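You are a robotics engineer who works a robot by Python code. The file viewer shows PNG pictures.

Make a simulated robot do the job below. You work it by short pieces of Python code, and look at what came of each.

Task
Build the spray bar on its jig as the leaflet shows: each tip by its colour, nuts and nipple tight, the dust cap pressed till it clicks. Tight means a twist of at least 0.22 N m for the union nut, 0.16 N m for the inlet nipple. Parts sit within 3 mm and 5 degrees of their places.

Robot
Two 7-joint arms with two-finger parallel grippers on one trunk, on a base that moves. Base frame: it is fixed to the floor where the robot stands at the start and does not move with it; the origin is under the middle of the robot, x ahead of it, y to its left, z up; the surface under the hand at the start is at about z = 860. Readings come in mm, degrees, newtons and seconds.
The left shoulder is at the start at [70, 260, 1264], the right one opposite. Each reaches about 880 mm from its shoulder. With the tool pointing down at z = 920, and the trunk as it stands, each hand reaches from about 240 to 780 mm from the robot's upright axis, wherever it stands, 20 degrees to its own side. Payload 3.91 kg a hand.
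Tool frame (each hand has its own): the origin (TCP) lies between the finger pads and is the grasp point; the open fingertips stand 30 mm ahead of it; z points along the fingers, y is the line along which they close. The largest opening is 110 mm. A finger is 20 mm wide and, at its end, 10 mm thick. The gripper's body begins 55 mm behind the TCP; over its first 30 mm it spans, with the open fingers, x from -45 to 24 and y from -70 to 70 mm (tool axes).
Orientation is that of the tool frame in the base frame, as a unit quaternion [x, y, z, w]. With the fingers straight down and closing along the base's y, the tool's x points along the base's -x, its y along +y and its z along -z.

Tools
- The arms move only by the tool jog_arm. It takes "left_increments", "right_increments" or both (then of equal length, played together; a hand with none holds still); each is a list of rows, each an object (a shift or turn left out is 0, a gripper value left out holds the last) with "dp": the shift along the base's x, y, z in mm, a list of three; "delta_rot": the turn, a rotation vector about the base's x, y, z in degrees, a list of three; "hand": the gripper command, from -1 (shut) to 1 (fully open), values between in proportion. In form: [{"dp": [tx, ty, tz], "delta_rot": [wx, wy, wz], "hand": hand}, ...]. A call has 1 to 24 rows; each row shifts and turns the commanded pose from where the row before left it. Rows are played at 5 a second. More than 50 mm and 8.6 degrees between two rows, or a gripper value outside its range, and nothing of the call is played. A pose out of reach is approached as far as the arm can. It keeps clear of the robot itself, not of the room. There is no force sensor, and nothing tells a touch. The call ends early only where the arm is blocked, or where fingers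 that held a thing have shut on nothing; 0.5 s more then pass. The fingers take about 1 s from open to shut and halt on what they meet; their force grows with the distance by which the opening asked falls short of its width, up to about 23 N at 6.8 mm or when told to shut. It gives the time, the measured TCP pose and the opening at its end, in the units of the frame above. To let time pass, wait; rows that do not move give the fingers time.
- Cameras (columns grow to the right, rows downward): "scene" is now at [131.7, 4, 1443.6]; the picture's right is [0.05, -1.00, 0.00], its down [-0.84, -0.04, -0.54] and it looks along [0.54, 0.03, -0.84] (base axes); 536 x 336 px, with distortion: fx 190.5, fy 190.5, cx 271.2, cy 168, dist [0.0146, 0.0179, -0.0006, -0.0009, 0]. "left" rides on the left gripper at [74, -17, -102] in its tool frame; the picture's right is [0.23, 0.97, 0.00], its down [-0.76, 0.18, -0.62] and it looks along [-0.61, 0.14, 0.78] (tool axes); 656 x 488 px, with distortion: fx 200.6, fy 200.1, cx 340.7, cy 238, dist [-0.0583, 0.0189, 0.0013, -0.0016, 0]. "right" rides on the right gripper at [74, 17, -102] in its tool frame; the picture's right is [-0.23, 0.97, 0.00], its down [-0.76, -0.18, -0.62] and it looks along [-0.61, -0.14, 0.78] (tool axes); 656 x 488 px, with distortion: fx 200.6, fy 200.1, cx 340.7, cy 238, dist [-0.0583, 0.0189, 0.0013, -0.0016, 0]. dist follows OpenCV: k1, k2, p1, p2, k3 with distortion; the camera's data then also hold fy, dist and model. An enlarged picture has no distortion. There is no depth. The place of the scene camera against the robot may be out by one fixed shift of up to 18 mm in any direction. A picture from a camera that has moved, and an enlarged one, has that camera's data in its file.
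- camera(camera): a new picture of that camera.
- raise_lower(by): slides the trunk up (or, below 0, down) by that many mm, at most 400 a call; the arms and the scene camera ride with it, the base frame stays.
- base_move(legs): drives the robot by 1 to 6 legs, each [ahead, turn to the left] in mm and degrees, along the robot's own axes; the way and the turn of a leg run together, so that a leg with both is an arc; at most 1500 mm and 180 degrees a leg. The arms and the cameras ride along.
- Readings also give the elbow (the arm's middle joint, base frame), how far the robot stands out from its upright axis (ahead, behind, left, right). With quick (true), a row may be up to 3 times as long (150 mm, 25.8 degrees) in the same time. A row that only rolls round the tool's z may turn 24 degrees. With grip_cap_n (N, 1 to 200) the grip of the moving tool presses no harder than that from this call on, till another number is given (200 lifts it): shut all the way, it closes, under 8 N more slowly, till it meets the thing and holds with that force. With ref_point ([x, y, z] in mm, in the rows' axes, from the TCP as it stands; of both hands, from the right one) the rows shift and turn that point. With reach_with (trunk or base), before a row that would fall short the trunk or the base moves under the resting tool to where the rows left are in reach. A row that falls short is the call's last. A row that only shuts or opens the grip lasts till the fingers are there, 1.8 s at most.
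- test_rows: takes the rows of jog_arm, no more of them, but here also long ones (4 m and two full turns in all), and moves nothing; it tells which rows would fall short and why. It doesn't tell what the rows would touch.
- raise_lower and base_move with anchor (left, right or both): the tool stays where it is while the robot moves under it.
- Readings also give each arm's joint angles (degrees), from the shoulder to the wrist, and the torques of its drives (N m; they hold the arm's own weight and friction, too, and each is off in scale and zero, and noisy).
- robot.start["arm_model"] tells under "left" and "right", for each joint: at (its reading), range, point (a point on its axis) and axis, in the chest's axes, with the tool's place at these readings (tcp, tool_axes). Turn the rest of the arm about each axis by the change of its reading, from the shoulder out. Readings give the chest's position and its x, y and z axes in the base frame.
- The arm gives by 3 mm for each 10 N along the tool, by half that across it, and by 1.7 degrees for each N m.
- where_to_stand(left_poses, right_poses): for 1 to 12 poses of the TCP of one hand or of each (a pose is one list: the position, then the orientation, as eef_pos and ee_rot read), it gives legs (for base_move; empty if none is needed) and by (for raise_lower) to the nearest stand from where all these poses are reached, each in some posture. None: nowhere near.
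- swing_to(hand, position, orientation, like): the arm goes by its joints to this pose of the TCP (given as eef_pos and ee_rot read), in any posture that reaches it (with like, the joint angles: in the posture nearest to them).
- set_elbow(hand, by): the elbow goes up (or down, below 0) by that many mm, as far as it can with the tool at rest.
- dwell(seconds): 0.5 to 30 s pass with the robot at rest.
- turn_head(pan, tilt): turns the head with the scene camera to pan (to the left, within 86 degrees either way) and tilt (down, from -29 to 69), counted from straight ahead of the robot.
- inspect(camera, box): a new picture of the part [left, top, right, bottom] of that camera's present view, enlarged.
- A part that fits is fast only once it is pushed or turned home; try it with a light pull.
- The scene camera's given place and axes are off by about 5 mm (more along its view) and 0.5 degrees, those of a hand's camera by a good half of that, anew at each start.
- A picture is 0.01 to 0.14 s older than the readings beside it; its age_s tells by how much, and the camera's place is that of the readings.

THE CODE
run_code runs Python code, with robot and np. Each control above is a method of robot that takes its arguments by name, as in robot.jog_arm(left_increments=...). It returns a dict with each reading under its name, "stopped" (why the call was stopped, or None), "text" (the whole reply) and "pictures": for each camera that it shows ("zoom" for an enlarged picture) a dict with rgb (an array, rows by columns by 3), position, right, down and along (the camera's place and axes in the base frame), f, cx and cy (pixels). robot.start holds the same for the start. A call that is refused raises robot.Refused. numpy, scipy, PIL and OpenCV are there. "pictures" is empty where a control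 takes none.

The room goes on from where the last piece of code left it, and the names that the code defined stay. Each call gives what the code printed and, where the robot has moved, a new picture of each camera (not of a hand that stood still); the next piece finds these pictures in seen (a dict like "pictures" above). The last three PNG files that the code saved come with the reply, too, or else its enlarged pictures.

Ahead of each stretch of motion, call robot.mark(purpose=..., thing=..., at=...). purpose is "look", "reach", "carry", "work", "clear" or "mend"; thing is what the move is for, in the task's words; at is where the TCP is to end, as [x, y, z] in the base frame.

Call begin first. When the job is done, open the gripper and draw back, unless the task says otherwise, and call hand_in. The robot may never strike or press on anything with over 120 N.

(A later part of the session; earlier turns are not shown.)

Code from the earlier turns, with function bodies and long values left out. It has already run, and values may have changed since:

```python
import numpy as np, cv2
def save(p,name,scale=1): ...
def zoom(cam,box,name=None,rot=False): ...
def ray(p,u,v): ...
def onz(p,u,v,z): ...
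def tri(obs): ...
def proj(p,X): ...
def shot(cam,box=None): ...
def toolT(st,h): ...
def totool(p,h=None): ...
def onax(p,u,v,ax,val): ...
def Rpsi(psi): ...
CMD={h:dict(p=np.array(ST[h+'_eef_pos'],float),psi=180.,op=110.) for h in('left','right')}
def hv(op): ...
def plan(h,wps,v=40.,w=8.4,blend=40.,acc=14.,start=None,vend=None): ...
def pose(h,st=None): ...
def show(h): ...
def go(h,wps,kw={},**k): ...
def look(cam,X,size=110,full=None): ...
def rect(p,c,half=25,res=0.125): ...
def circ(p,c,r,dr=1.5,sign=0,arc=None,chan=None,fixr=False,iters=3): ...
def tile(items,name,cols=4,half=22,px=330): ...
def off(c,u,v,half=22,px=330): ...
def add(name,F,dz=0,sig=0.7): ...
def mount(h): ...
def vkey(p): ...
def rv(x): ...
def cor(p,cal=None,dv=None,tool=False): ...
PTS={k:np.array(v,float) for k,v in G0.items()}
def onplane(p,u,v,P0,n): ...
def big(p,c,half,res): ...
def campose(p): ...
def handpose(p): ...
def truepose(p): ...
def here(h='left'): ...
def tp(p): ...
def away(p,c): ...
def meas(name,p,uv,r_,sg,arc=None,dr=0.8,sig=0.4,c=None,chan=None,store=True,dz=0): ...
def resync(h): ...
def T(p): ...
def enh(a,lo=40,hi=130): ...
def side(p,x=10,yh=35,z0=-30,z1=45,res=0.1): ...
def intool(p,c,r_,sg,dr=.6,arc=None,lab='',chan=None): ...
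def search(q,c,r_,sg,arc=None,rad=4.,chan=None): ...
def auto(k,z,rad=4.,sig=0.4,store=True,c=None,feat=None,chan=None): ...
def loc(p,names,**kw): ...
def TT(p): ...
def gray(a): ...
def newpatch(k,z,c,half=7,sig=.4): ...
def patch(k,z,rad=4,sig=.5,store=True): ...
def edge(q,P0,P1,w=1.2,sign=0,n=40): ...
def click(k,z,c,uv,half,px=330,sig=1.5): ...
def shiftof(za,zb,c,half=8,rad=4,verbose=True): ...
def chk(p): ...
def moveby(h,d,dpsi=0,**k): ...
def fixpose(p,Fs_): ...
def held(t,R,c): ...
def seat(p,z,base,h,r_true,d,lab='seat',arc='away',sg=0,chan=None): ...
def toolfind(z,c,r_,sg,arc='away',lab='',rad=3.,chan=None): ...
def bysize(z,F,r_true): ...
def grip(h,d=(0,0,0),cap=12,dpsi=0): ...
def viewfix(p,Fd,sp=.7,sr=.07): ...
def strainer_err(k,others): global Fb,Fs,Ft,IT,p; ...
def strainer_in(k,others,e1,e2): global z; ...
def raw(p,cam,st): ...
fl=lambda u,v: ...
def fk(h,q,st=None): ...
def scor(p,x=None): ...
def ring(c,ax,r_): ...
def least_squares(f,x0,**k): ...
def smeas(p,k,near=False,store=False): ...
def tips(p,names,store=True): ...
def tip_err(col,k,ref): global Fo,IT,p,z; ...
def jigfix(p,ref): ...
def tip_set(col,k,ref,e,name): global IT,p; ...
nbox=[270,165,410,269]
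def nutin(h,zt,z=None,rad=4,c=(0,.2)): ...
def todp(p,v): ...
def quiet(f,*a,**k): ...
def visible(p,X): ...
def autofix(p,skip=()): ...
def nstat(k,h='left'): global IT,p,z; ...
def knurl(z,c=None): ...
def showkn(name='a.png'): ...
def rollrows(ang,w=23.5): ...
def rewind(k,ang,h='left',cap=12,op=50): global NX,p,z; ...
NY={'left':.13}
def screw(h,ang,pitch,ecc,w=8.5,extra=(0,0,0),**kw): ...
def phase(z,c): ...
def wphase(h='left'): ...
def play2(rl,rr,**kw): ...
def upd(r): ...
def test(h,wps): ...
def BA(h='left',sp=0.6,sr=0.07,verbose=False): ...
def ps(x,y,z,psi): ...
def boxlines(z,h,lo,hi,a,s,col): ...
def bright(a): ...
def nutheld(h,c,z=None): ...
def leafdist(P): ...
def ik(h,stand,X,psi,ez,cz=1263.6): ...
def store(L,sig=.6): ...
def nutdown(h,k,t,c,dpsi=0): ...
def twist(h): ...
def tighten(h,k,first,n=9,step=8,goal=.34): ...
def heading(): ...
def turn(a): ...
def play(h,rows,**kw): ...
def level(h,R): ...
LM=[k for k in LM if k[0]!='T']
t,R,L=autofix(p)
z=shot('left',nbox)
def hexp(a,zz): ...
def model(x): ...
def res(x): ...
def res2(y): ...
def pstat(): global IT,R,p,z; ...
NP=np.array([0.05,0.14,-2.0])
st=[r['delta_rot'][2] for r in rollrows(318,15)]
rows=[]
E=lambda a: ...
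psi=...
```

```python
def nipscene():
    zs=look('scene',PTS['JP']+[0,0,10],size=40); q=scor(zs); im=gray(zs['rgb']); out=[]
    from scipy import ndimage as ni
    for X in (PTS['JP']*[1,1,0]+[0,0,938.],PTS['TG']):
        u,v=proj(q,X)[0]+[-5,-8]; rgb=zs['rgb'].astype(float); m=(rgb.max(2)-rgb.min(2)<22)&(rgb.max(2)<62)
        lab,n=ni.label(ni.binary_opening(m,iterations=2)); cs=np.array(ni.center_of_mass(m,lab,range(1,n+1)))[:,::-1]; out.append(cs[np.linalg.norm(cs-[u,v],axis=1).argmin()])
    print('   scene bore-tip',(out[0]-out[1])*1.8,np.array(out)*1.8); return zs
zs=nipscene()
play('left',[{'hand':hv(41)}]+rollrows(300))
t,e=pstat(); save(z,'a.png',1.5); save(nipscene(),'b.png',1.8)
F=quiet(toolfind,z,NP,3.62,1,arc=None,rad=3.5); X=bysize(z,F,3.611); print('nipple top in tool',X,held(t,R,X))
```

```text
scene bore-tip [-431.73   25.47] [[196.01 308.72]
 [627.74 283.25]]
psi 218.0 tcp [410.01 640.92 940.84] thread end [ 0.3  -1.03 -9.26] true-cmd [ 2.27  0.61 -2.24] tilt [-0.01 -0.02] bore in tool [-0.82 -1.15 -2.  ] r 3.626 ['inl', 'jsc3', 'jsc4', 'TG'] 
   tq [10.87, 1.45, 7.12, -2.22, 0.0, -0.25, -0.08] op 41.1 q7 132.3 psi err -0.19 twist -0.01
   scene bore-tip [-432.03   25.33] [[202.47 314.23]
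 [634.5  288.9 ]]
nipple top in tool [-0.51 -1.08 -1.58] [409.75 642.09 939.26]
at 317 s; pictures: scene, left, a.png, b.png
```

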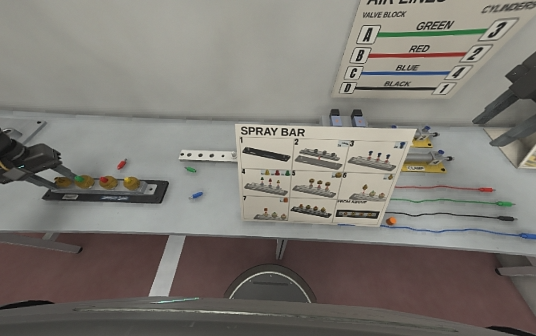

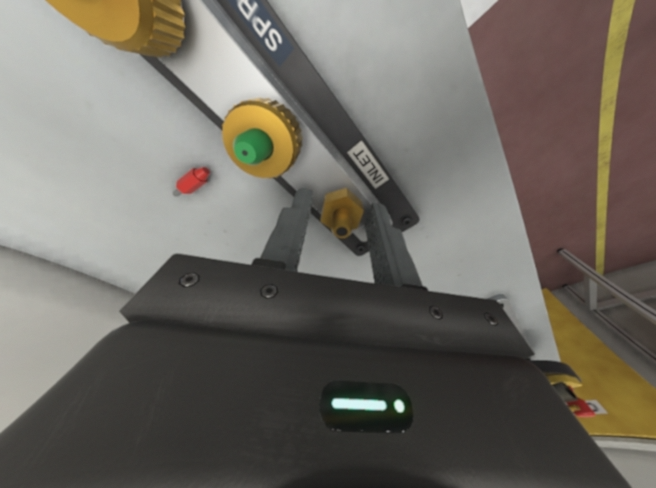

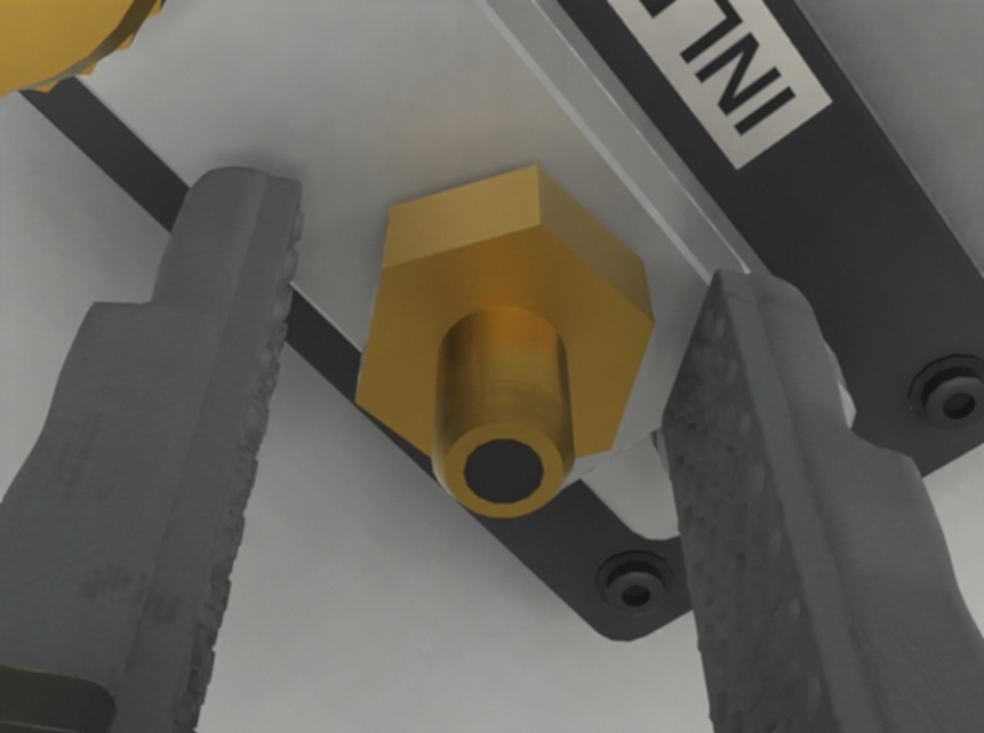

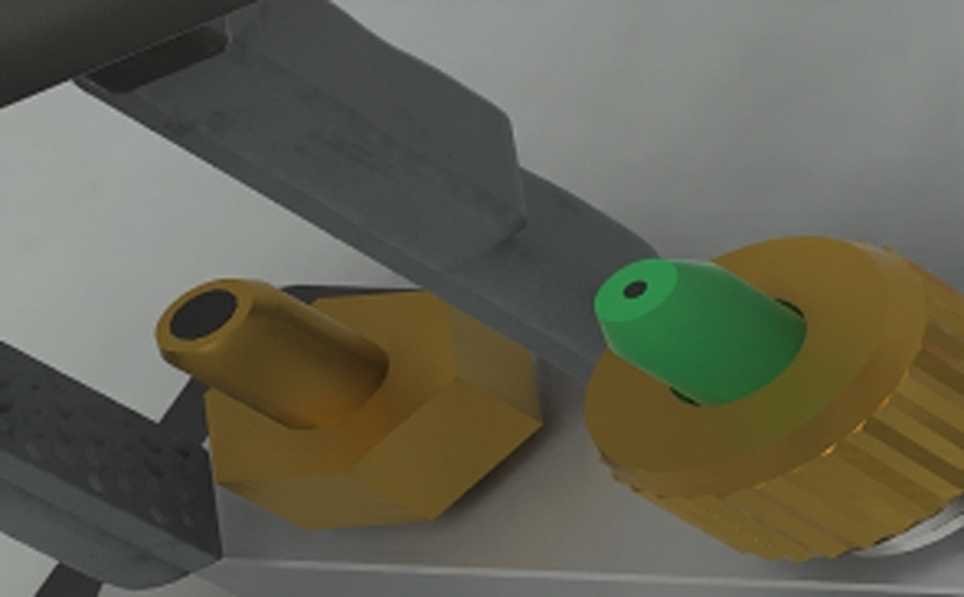

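```python
def nipgrip(X):
    global NP,z
    e=held(t,R,X)-held(t,R,(0,NY['left'],X[2])); d=np.r_[e[:2]*.7,0] if np.linalg.norm(e[:2])>.9 else np.zeros(3)
    grip('left',d,cap=200); z=shot('left',nbox); F=quiet(toolfind,z,X,3.62,1,arc=None,rad=3.5); NP=bysize(z,F,3.611); print('NP',NP,F['c'],F['r']); NP=(NP+F['c'])/2
nipgrip(X)
screw('left',210,1.7,NP,w=15); t,e=pstat(); zs=nipscene()
if twist('left')<.13:
    screw('left',30,1.7,NP,w=15); t,e=pstat(); zs=nipscene()
    if twist('left')<.13:
        screw('left',60,1.7,NP,w=15); t,e=pstat(); zs=nipscene()
save(z,'a.png',1.5); save(zs,'b.png',1.8)
```

```text
gripped 26.2 [11.79, 1.29, 7.15, -1.53, 0.2, -0.13, -0.14]
NP [ 0.19 -0.01 -0.26] [-0.76 -0.23 -1.58] 3.6588087999939205
psi 8.0 tcp [408.98 641.51 938.52] thread end [ -1.21  -0.57 -10.5 ] true-cmd [ 1.06 -0.12 -3.56] tilt [-0.24 -0.16] bore in tool [-0.32 -0.07 -0.92] r 3.640 ['jsc1', 'jsc3', 'jsc4', 'TG'] 
   tq [11.64, -1.66, 6.69, -2.07, 0.2, -0.33, -0.11] op 26.1 q7 -76.4 psi err -0.32 twist 0.02
   scene bore-tip [-444.84   44.47] [[181.63 328.73]
 [626.47 284.26]]
psi -22.0 tcp [408.82 641.72 938.25] thread end [ -1.37  -0.1  -10.77] true-cmd [ 0.86  0.25 -3.69] tilt [-0.18 -0.02] bore in tool [-0.32 -0.08 -0.92] r 3.631 ['jsc3', 'jsc4', 'pinB', 'TG'] 
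   tq [12.15, -3.41, 6.77, -2.32, 0.2, -0.31, -0.13] op 26.1 q7 -105.6 psi err -0.01 twist 0.04
   scene bore-tip [-465.79 -100.63] [[168.71 188.51]
 [634.5  289.14]]
psi -82.0 tcp [409.19 642.43 937.81] thread end [ -0.84   1.   -11.21] true-cmd [ 1.37  1.22 -3.85] tilt [-0.16  0.14] bore in tool [-0.32 -0.08 -0.92] r 3.640 ['jsc4', 'TG'] 
   tq [13.16, -4.72, 7.86, -2.96, 0.32, -0.6, -0.11] op 26.1 q7 -164.9 psi err -0.46 twist 0.02
   scene bore-tip [-423.53   30.15] [[202.42 316.58]
 [625.95 286.43]]
at 324 s; pictures: scene, left, a.png, b.png
```

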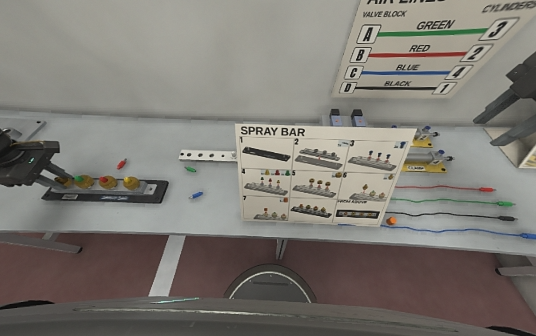

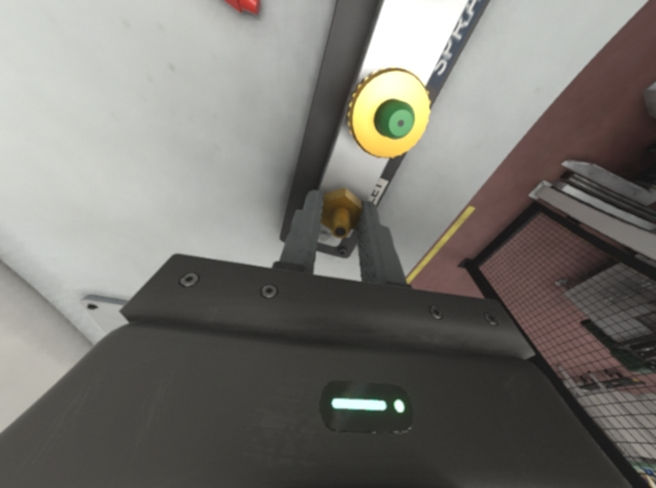

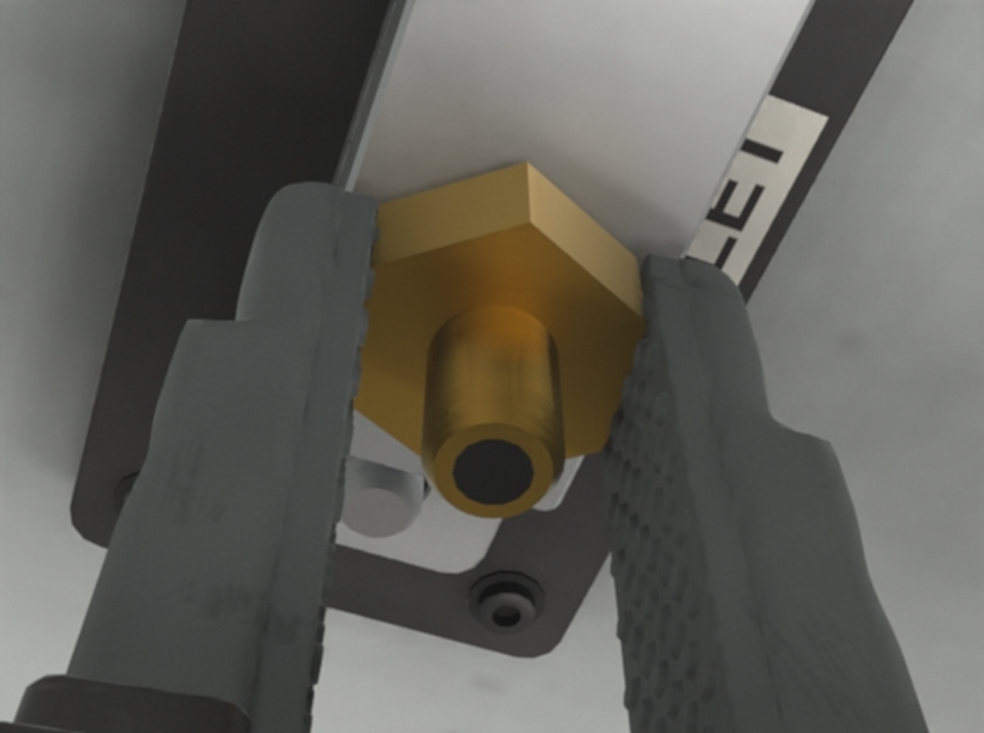

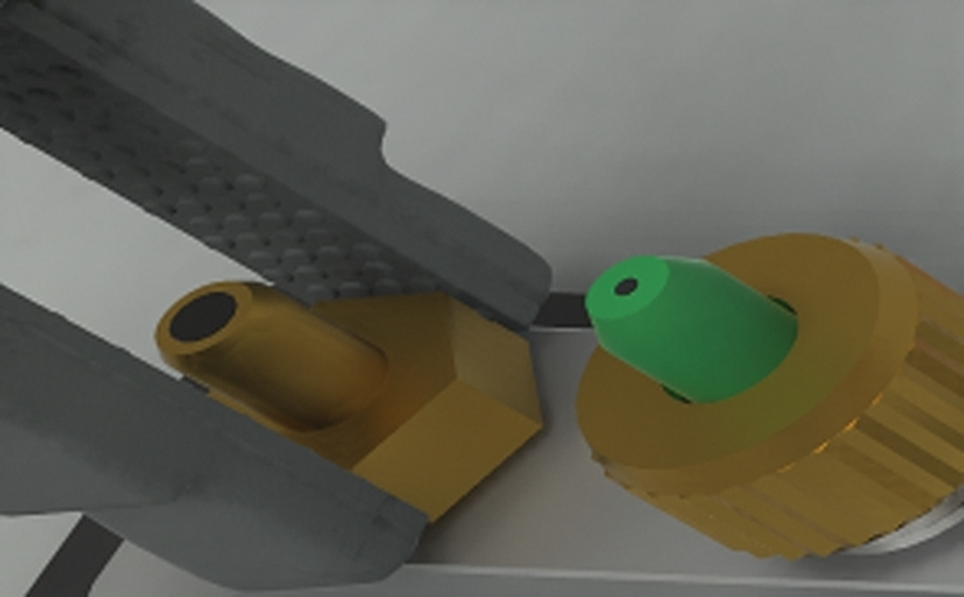

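```python
def niprewind(a=300):
    global t,e,X
    rows=[{'hand':hv(41)}]+rollrows(a); rows[3]['dp']=[0,0,.8]
    play('left',rows); t,e=pstat(); nipscene()
    F=quiet(toolfind,z,NP,3.62,1,arc=None,rad=3.5); X=(bysize(z,F,3.611)+F['c'])/2; print('nipple top in tool',X,held(t,R,X)); assert X[2]<.8
    nipgrip(X)
niprewind()
for a in (100,20,160,20):
    screw('left',a,1.34,NP,w=15); t,e=pstat()
    if twist('left')>.12: break
zs=nipscene(); save(z,'a.png',1.5); save(zs,'b.png',1.8)
```

```text
psi 218.0 tcp [410.36 642.6  938.98] thread end [  0.81   0.98 -10.04] true-cmd [ 2.55  1.4  -3.48] tilt [ 0.07 -0.11] bore in tool [ 0.77 -0.05 -0.92] r 3.620 ['inl', 'jsc3', 'jsc4', 'TG'] 
   tq [11.25, 1.21, 7.07, -1.77, 0.08, -0.34, -0.14] op 41.3 q7 132.2 psi err 0.07 twist 0.05
   scene bore-tip [-423.6    30.49] [[201.15 313.98]
 [624.75 283.48]]
nipple top in tool [ 0.86 -0.03 -0.79] [409.67 642.09 938.18]
gripped 26.0 [11.56, 1.27, 7.27, -1.83, 0.25, -0.24, -0.12]
NP [ 0.9   0.05 -1.56] [ 1.44  0.18 -0.79] 3.583309178770124
psi 118.0 tcp [409.98 640.36 939.26] thread end [ -0.3   -0.46 -10.02] true-cmd [ 2.37  0.95 -2.82] tilt [0.16 0.01] bore in tool [ 1.17  0.09 -1.18] r 3.601 ['labR2', 'inl', 'jsc3', 'jsc4'] 
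   tq [10.16, -1.51, 6.12, -1.02, -0.11, 0.39, -0.13] op 26.0 q7 33.1 psi err -0.26 twist 0.04
psi 98.0 tcp [409.49 640.41 939.41] thread end [-0.4  -0.41 -9.87] true-cmd [ 2.25  1.16 -2.6 ] tilt [ 0.17 -0.21] bore in tool [ 1.17  0.1  -1.18] r 3.598 ['jsc3', 'jsc4', 'pinB'] 
   tq [10.54, -1.06, 6.18, -0.84, 0.01, 0.42, -0.15] op 26.0 q7 13.0 psi err -0.46 twist 0.06
psi -62.0 tcp [408.59 642.84 937.98] thread end [ -0.38   0.16 -11.3 ] true-cmd [ 2.27  1.47 -3.44] tilt [0.18 0.14] bore in tool [ 1.21  0.21 -1.18] r 3.602 ['jsc3', 'TG'] 
   tq [10.31, -4.1, 6.01, -1.95, -0.48, 0.04, -0.11] op 26.0 q7 -145.1 psi err -0.36 twist 0.02
psi -82.0 tcp [408.95 643.12 937.81] thread end [ -0.4    0.29 -11.47] true-cmd [ 2.26  1.59 -3.53] tilt [0.16 0.15] bore in tool [ 1.21  0.21 -1.18] r 3.603 ['jsc4', 'TG'] 
   tq [10.71, -4.76, 6.34, -0.9, -0.48, 0.45, -0.13] op 26.0 q7 -165.0 psi err -0.30 twist 0.04
   scene bore-tip [-415.21   35.94] [[216.22 313.55]
 [631.43 277.61]]
at 335 s; pictures: scene, a.png, b.png
```

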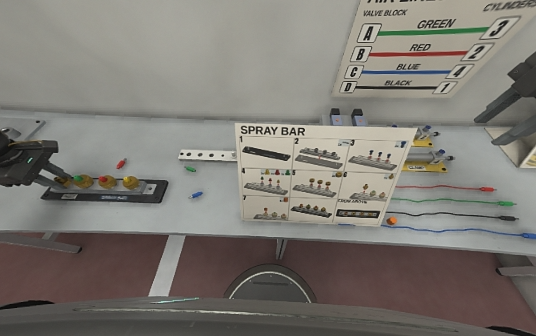

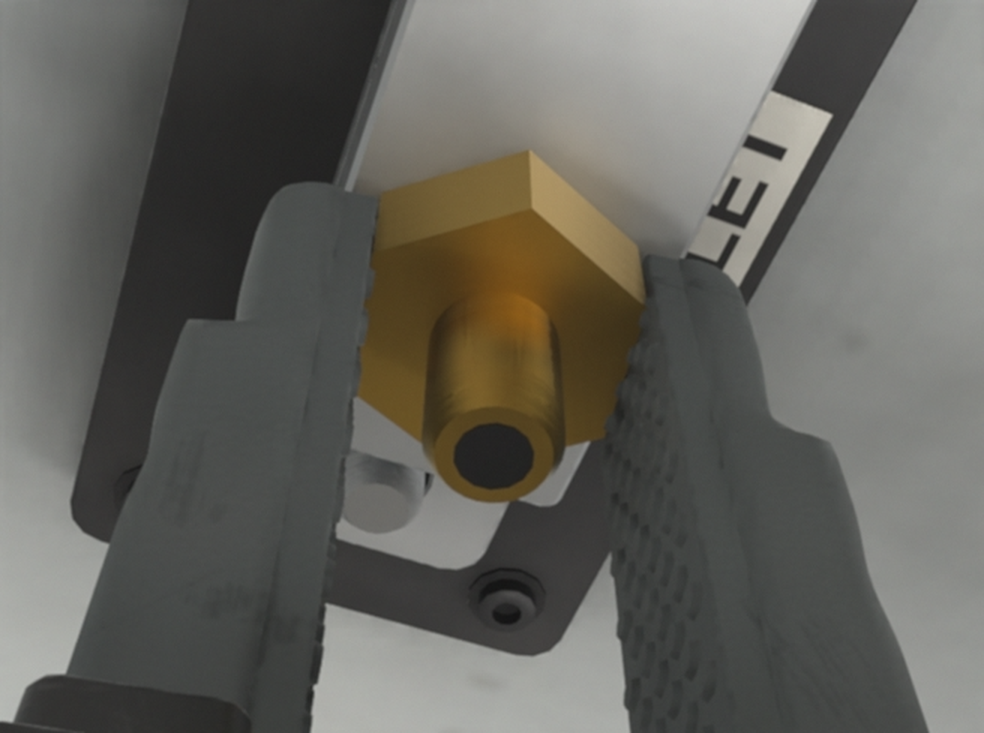

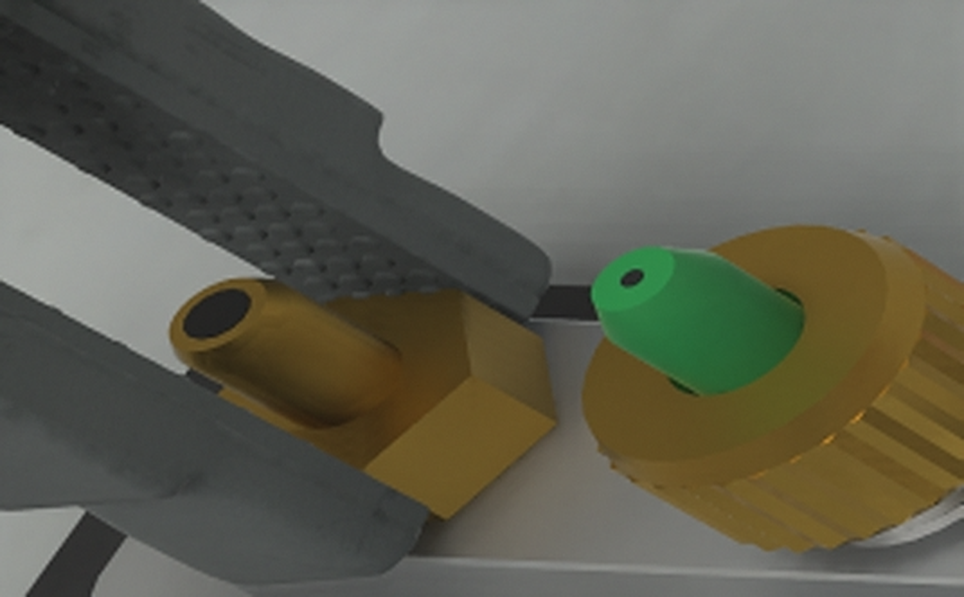

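```python
niprewind(240)
screw('left',156,1.34,NP,w=15); t,e=pstat(); tot=156
while twist('left')<.26 and tot<200:
    a=5 if twist('left')>.11 else 8
    screw('left',a,1.34,NP,w=4); tot+=a; t,e=pstat()
print(tot); save(z,'a.png',1.5); save(look('scene',PTS['JP']+[0,0,10],size=50),'b.png',1.8)
```

```text
psi 158.0 tcp [409.82 641.74 938.23] thread end [ -1.25   0.23 -11.05] true-cmd [ 3.14  0.2  -3.92] tilt [-0.26 -0.05] bore in tool [-0.02  0.14 -1.18] r 3.597 ['labR2', 'labB', 'labR', 'inl', 'jsc2', 'jsc3', 'jsc4', 'TG'] 
   tq [11.03, 0.9, 7.01, -1.7, 0.16, -0.23, -0.11] op 41.3 q7 72.3 psi err -0.01 twist 0.02
   scene bore-tip [-556.42 -102.26] [[ 72.22 173.35]
 [628.64 275.6 ]]
nipple top in tool [-0.16  0.11 -1.37] [409.92 641.57 936.86]
gripped 26.2 [11.51, 1.24, 6.95, -2.28, 0.03, -0.37, -0.13]
NP [-0.31  0.1  -2.45] [ 0.45  0.28 -1.37] 3.5725539427860515
psi 2.0 tcp [409.16 641.44 938.43] thread end [ -0.62  -0.09 -11.58] true-cmd [ 2.67  0.25 -3.13] tilt [-0.11  0.1 ] bore in tool [ 0.25  0.22 -1.91] r 3.603 ['jsc1', 'jsc3', 'jsc4', 'pinB', 'TG'] 
   tq [10.95, -1.15, 5.91, -1.79, -0.48, -0.16, -0.38] op 26.2 q7 -81.8 psi err 0.18 twist 0.29
156
at 343 s; pictures: scene, left, a.png, b.png
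```

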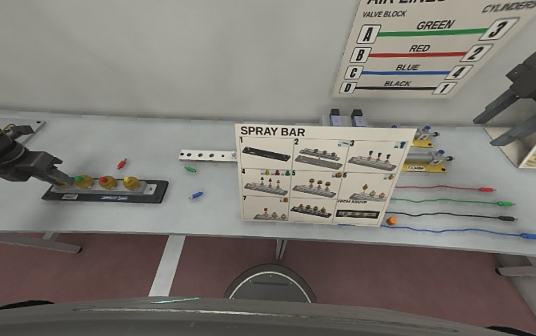

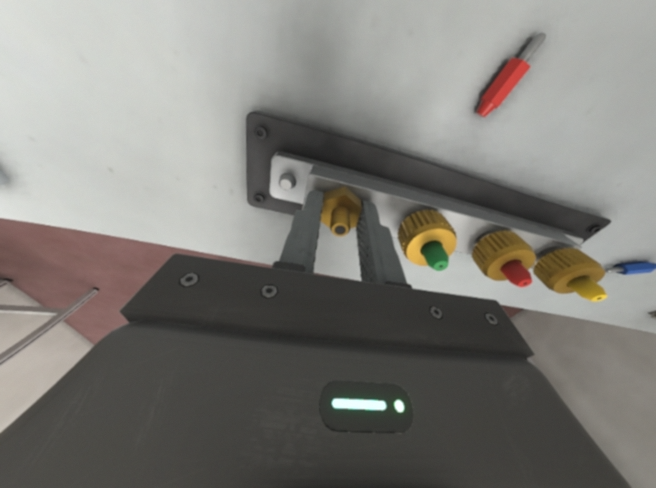

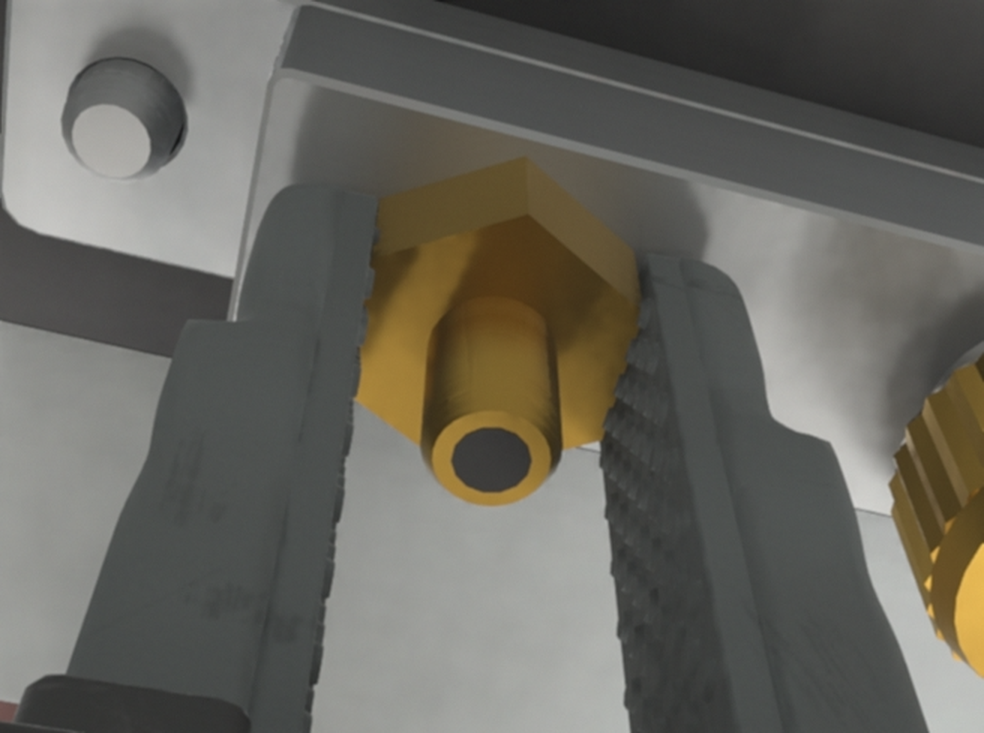

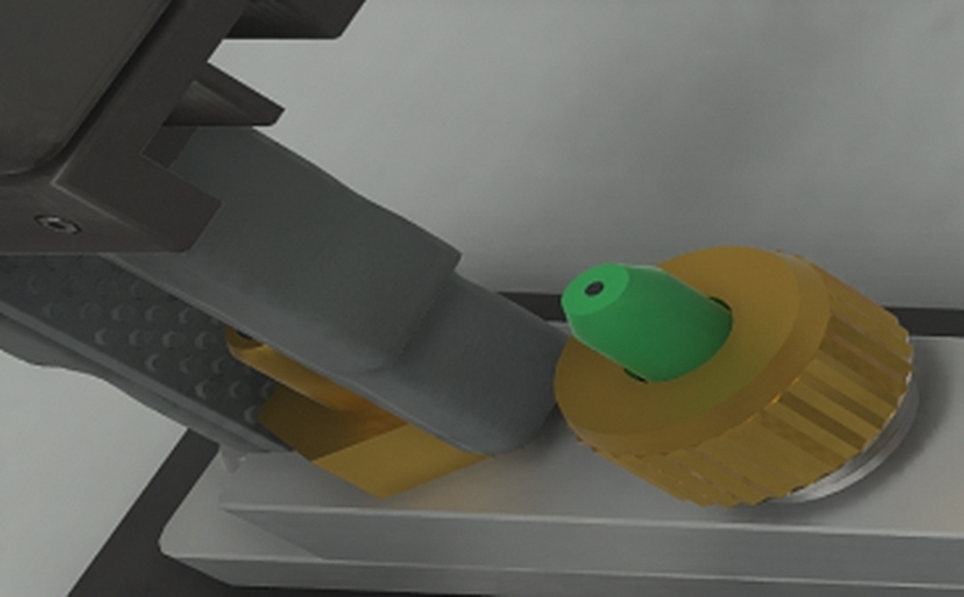

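```python
screw('left',3,1.34,NP,w=4); t,e=pstat(); save(z,'a.png',1.5)
```

```text
psi -1.0 tcp [409.18 641.48 938.4 ] thread end [ -0.57  -0.07 -11.61] true-cmd [ 2.7   0.29 -3.15] tilt [-0.1   0.08] bore in tool [ 0.29  0.2  -1.91] r 3.603 ['jsc1', 'jsc3', 'jsc4', 'TG'] 
   tq [10.91, -1.09, 5.9, -1.65, -0.54, -0.21, -0.34] op 26.2 q7 -84.9 psi err 0.20 twist 0.25
at 343 s; pictures: scene, left, a.png
```

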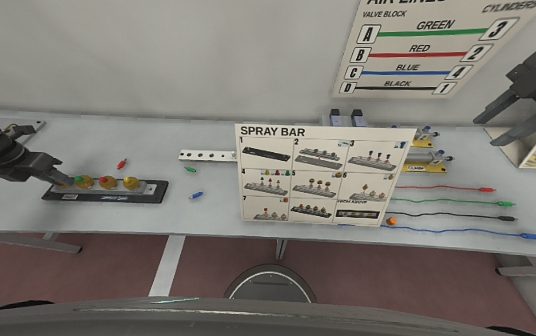

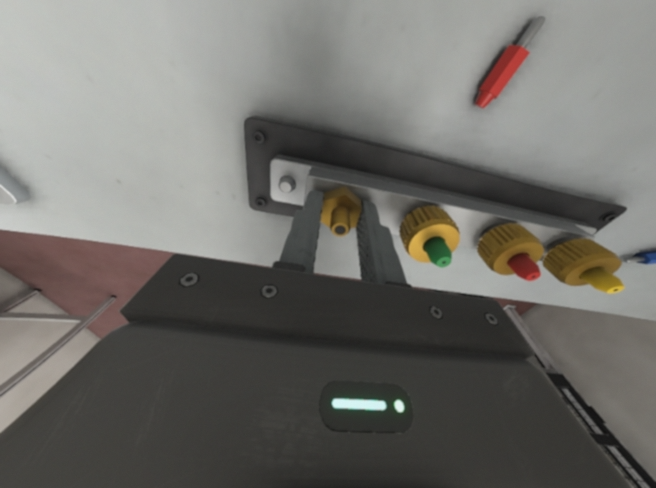

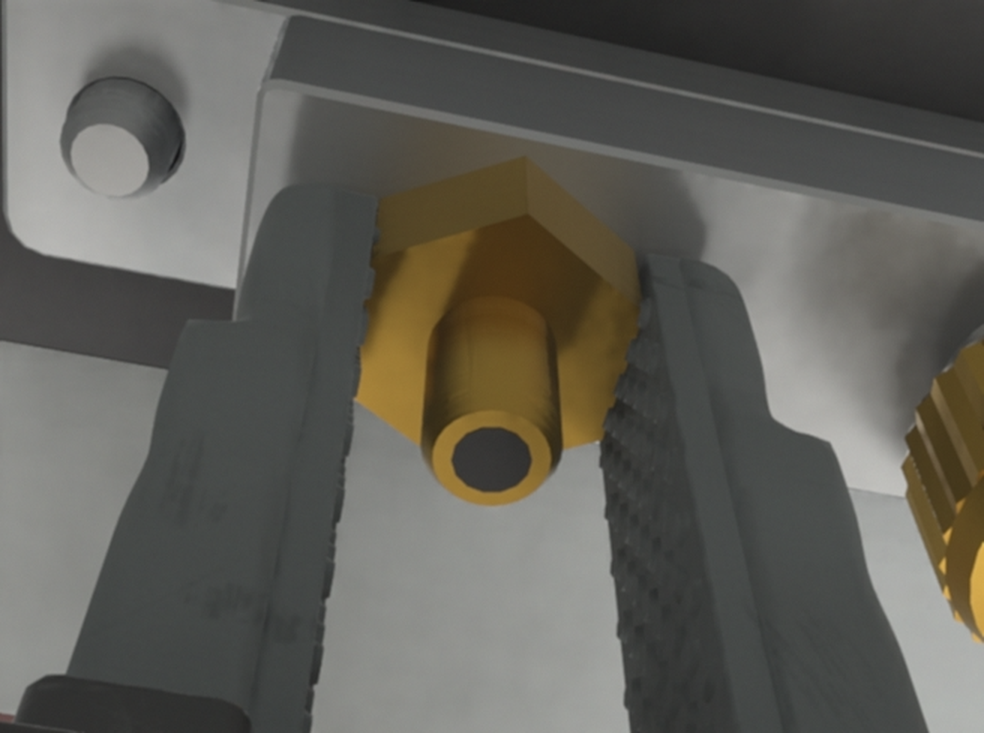

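```python
for i in range(2):
    screw('left',6,1.34,NP,w=4); t,e=pstat()
    if twist('left')>.33: break
save(z,'a.png',1.5)
```

```text
psi -7.0 tcp [408.76 641.51 938.36] thread end [ -0.83  -0.04 -11.65] true-cmd [ 2.3   0.3  -3.17] tilt [0.1  0.09] bore in tool [ 0.64  0.24 -1.91] r 3.604 ['jsc1', 'jsc3', 'jsc4', 'TG'] 
   tq [9.46, -3.05, 5.45, -1.93, -0.46, -0.24, -0.62] op 26.5 q7 -89.5 psi err 0.93 twist 0.53
at 344 s; pictures: scene, left, a.png
```

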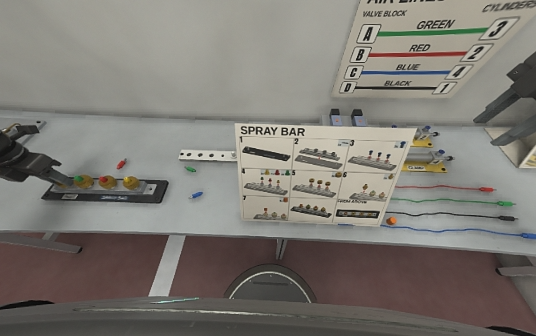

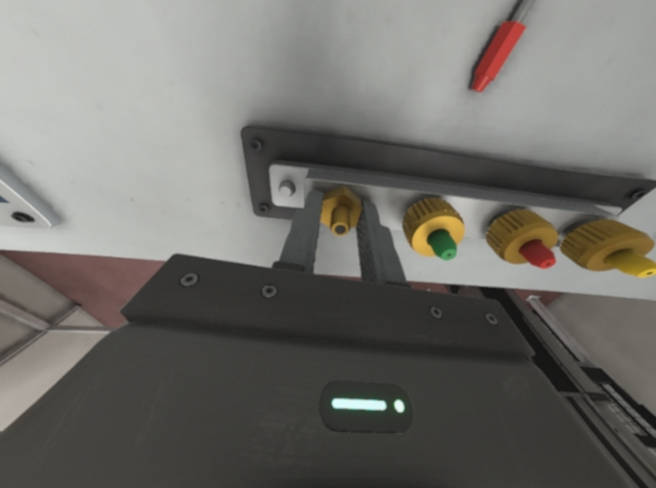

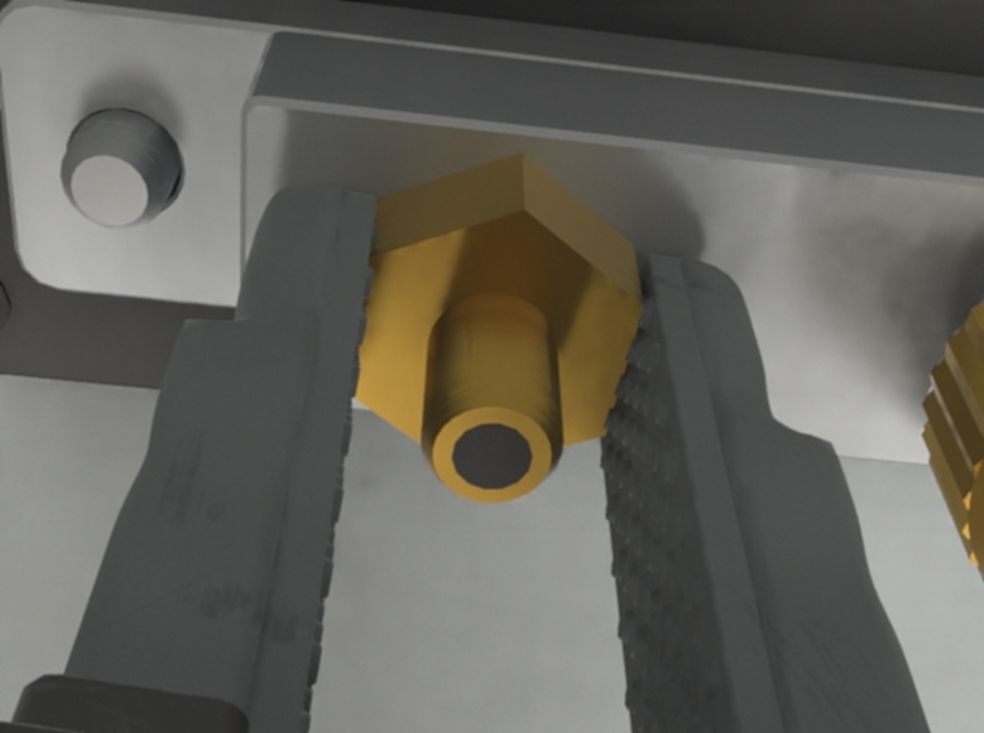

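```python
IT=[]; pr=quiet(here,'right'); print(PTS.get('cap'))
zc=look('right',(340.3,-362.4,882.7),full=pr); save(zc,'a.png',1.5)
F=auto('cap',zc,c=(340.3,-362.4,882.7),feat=(7.9,-1,None),chan=(1,0,0),store=False)
zs=look('scene',(350,-362.4,882.7),size=70); save(zs,'b.png',1.8)
print([np.round(proj(cor(zc),X)[0]*1.5) for X in [(322,-326,862),(360,-326,928.4)]])
```

```text
[ 340.29 -362.38  882.66]
cap [ 340.7  -363.36  882.7 ] d [ 0.4  -0.96] r 7.99 inl 0.93
[array([529., 473.]), array([429., 618.])]
at 344 s; pictures: a.png, b.png
```

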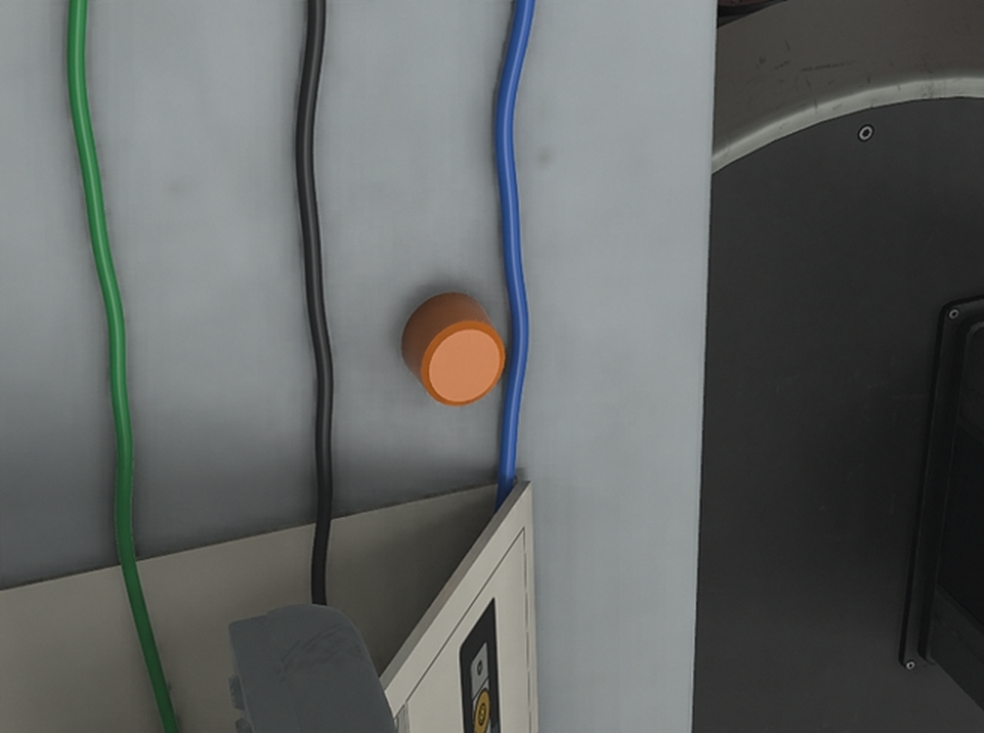

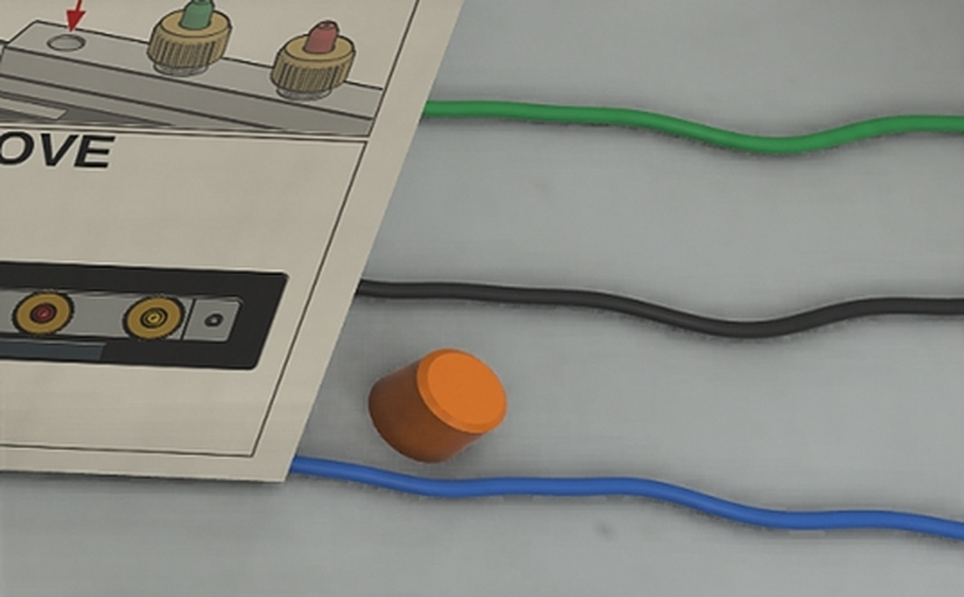

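```python
def boxpts(x0,x1,y0,y1,z0,z1): return np.array([[x,y,zz] for x in np.linspace(x0,x1,5) for y in np.linspace(y0,y1,7) for zz in np.linspace(z0,z1,4)])
GB=np.vstack([boxpts(-10,10,-38,38,-30,55),boxpts(-22,22,-60,60,55,108),boxpts(-45,-22,-22,22,72,108),boxpts(55,97,-37,3,80,130),np.array([[55*np.cos(a),55*np.sin(a),zz] for a in np.radians(np.arange(0,360,15)) for zz in np.arange(108,330,20)])])
def leafclear(P,psi):
    X=np.array(P)+GB@rv([0,0,psi]).T; u=np.array([151,0,264.]); Lg=np.linalg.norm(u); u/=Lg
    s=np.clip((X-[322,0,862])@u,0,Lg); C=np.array([322,0,862.])+s[:,None]*u; C[:,1]=np.clip(X[:,1],-326,94); d=np.linalg.norm(X-C,axis=1); return round(d.min(),1)
def pathclear(h,rows):
    P=CMD[h]['p'].copy(); psi=CMD[h]['psi']; out=[]
    for r in rows: P=P+r.get('dp',[0,0,0]); psi+=r.get('delta_rot',[0,0,0])[2]; out.append(leafclear(P,psi))
    return np.array(out)
WR=[(343,-372,1050,-93,42),(340.5,-362,965,-93,40)]
rr,_=plan('right',WR); print(len(rr),pathclear('right',rr),[leafclear((340.5,-363,899),a) for a in(-85,-90,-93,-97)])
WL=[(None,None,1030,0,None),(400,450,1050,0,None)]
print(test('right',WR+[(340.5,-362,899,-93,40)]),test('left',WL))
```

```text
9 [91.2 82.9 72.2 61.5 51.7 40.8 31.9 22.9 19.6] [np.float64(10.3), np.float64(15.4), np.float64(16.9), np.float64(14.3)]
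every row is in reach
every row is in reach
True True
at 344 s; pictures: scene
```

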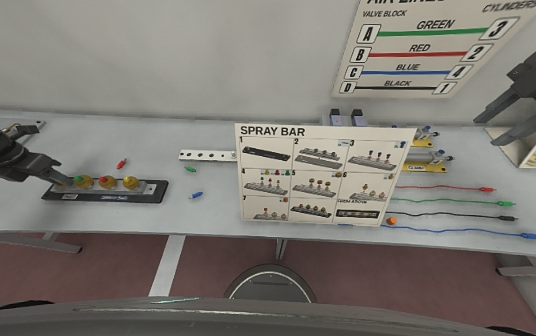

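```python
robot.mark(purpose='clear',thing='inlet nipple',at=[406.5,641.2,1010.0])
play('left',[{'hand':hv(42)}])
go('left',[(408.5,None,1010,-3,None)])
IT=[]; p=quiet(here,'left'); LM.append('TG'); t,R,L=autofix(p); LM.remove('TG'); print(t,list(L)); IT=[]
zn=look('left',(409.7,641.9,930),full=p); Fn=auto('NT',zn,c=(409.7,641.9,936.4),feat=(3.6,1,None),store=False); save(zn,'a.png',1.5); ZS0=nipscene(); save(ZS0,'b.png',1.8)
robot.mark(purpose='reach',thing='dust cap',at=[340.5,-363.0,899.0])
rl,_=plan('left',[(400,450,1050,0,None)]); rr,_=plan('right',WR,v=34); play2(rl,rr)
pr=quiet(here,'right'); zc=look('right',(340.3,-362.4,882.7),full=pr); save(zc,'c.png',1.5)
F=auto('cap',zc,c=(340.3,-362.4,882.7),feat=(7.9,-1,None),chan=(1,0,0),store=False); tr,Rr=truepose(pr); print(tr,np.degrees(Rr[:2,2]))
```

```text
left t=346.0 pos [ 411.8  641.7 1005.2] psi -3.21 tilt [0.   0.11] open 42.3 | cmd [ 408.5  641.2 1010. ] -3.00 
   q [112.2, 77.4, -118.0, 83.5, -84.3, 5.3, -87.8] tq [10.8, -6.23, 7.03, -2.46, 0.17, -0.2, -0.11] elbow [176.1, 624.2, 1293.2] chest [-0.5, 0.0, 1262.9]
[ 411.41  642.13 1004.75] ['jsc1', 'jsc3', 'jsc4', 'pinB', 'TG']
NT [409.4  641.66 936.4 ] d [-0.3  -0.24] r 3.58 inl 1.00
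   scene bore-tip [-409.35   37.8 ] [[231.87 320.06]
 [641.22 282.26]]
left t=348.4 pos [ 402.6  450.  1046.6] psi -0.46 tilt [-0.34  0.  ] open 42.3 | cmd [ 400.  450. 1050.] 0.00 
   q [123.4, 67.2, -124.2, 121.3, -81.2, 9.2, -39.4] tq [12.16, -6.54, 6.95, -2.82, 0.12, -0.21, -0.05] elbow [222.1, 597.6, 1344.4] chest [0.1, 0.1, 1265.2]
right t=348.4 pos [ 339.4 -362.1  962.9] psi -92.92 tilt [0.17 0.16] open 41.3 | cmd [ 340.5 -362.   965. ] -93.00 
   q [109.9, 58.3, -129.0, 139.4, -67.6, -9.3, 78.5] tq [14.38, -3.95, 4.07, 0.43, 0.15, -0.05, -0.07] elbow [283.2, -571.0, 1322.6] chest [0.1, 0.1, 1265.2]
cap [ 340.25 -362.41  882.7 ] d [-0.05 -0.01] r 7.97 inl 1.00
[ 339.09 -362.28  963.24] [0.13 0.14]
at 348 s; pictures: scene, right, left, a.png, b.png, c.png
```

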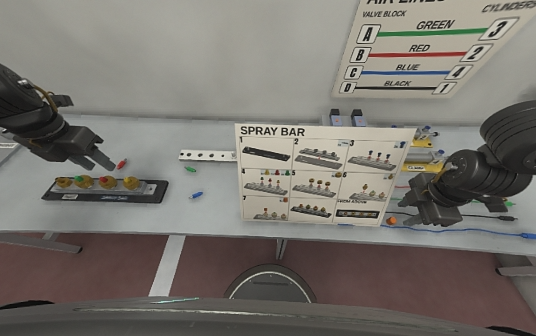

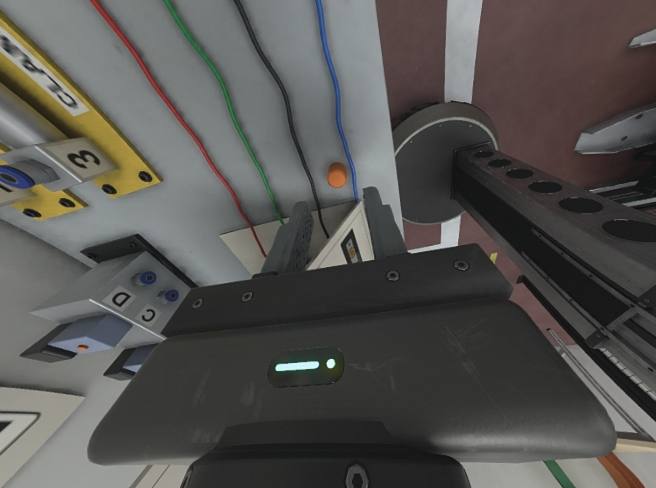

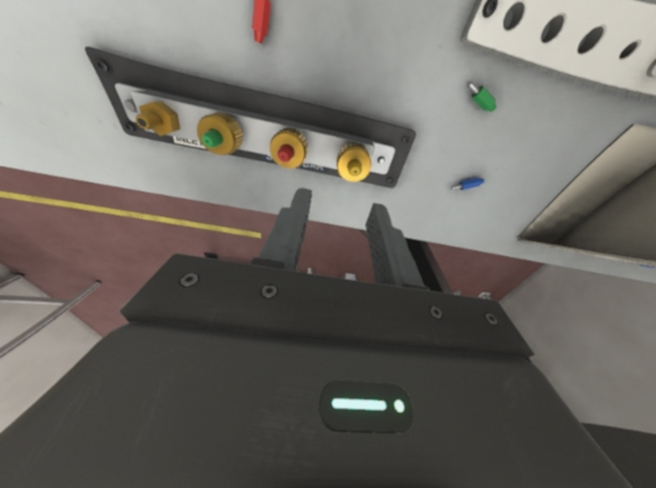

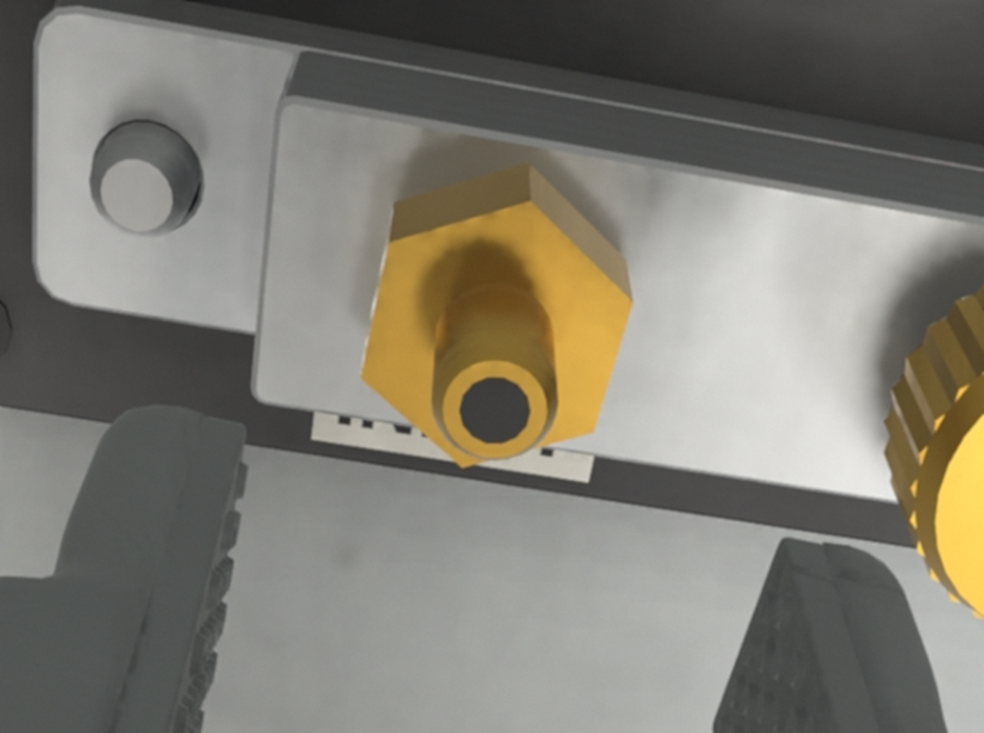

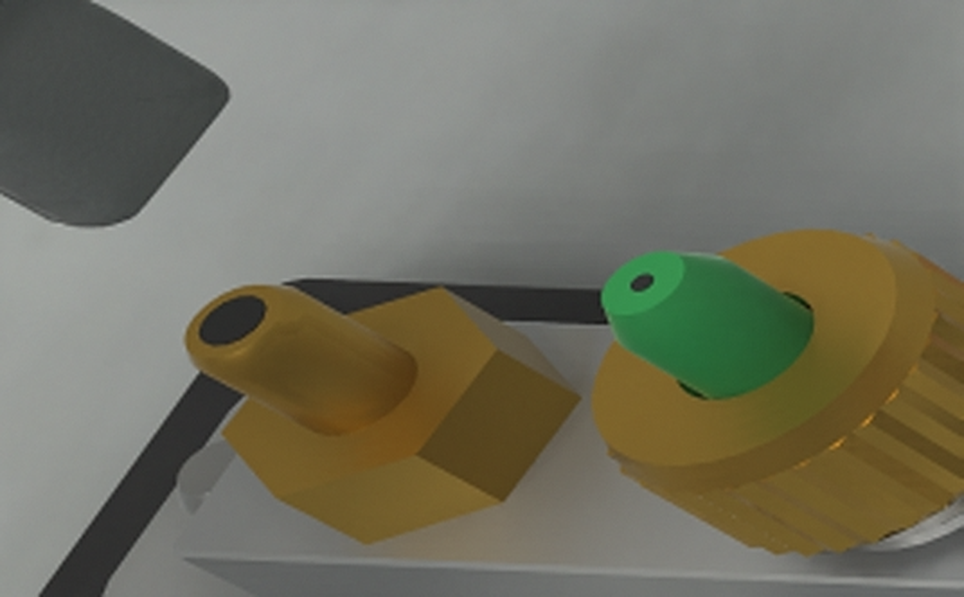

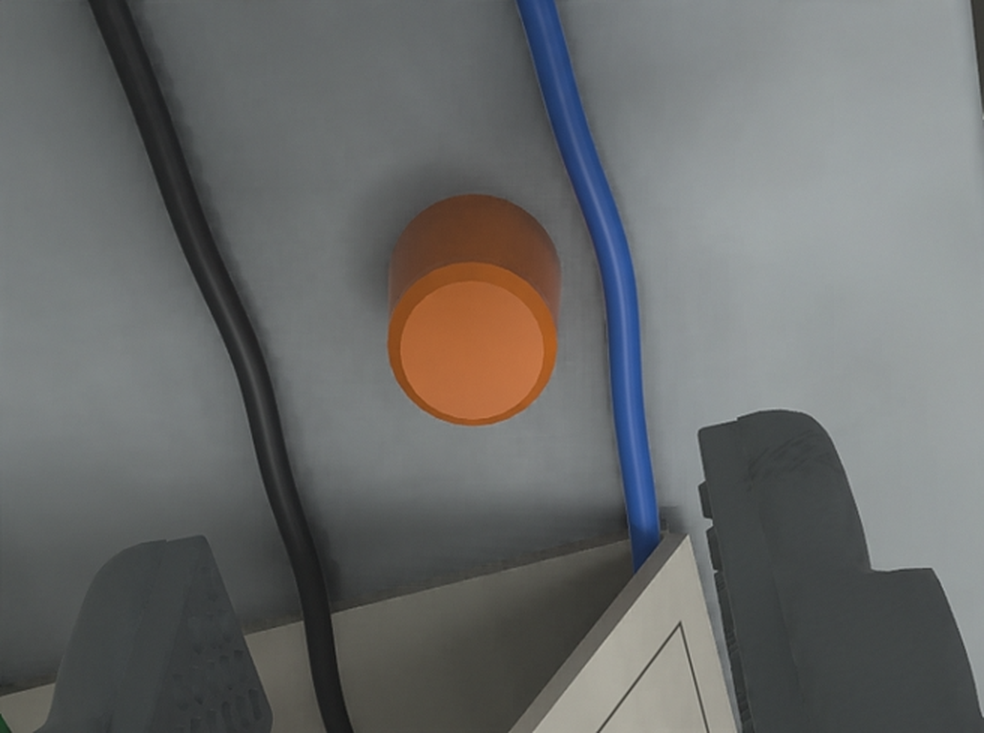

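```python
IT=[]
F=auto('cap',zc,c=(340.3,-362.4,882.7),feat=(7.9,-1,None),chan=(1,0,0),store=False)
Fb=auto('capb',zc,c=(340.3,-362.4,861.5),feat=(10.5,0,'away'),chan=(1,0,-1),store=False,rad=1)
Fc=auto('capc',zc,c=(340.3,-362.4,881.2),feat=(9.5,-1,None),chan=(1,0,-1),store=False,rad=1)
tile(IT,'a.png',3)
save(shot('scene',[340,110,536,233]),'b.png',1.8)
q=cor(zc); print(onz(q,688/1.5,533/1.5,862),onz(q,622/1.5,300/1.5,864),onz(q,608/1.5,300/1.5,864),onz(q,637/1.5,300/1.5,864))
```

```text
cap [ 340.25 -362.41  882.7 ] d [-0.05 -0.01] r 7.97 inl 1.00
capb [ 340.67 -361.2   861.5 ] d [0.37 1.2 ] r 10.45 inl 0.42
capc [ 340.25 -362.42  881.2 ] d [-0.05 -0.02] r 9.46 inl 1.00
[ 322.65 -322.53  862.  ] [ 323.6  -356.27  864.  ] [ 325.21 -356.73  864.  ] [ 321.87 -355.78  864.  ]
at 348 s; pictures: a.png, b.png
```

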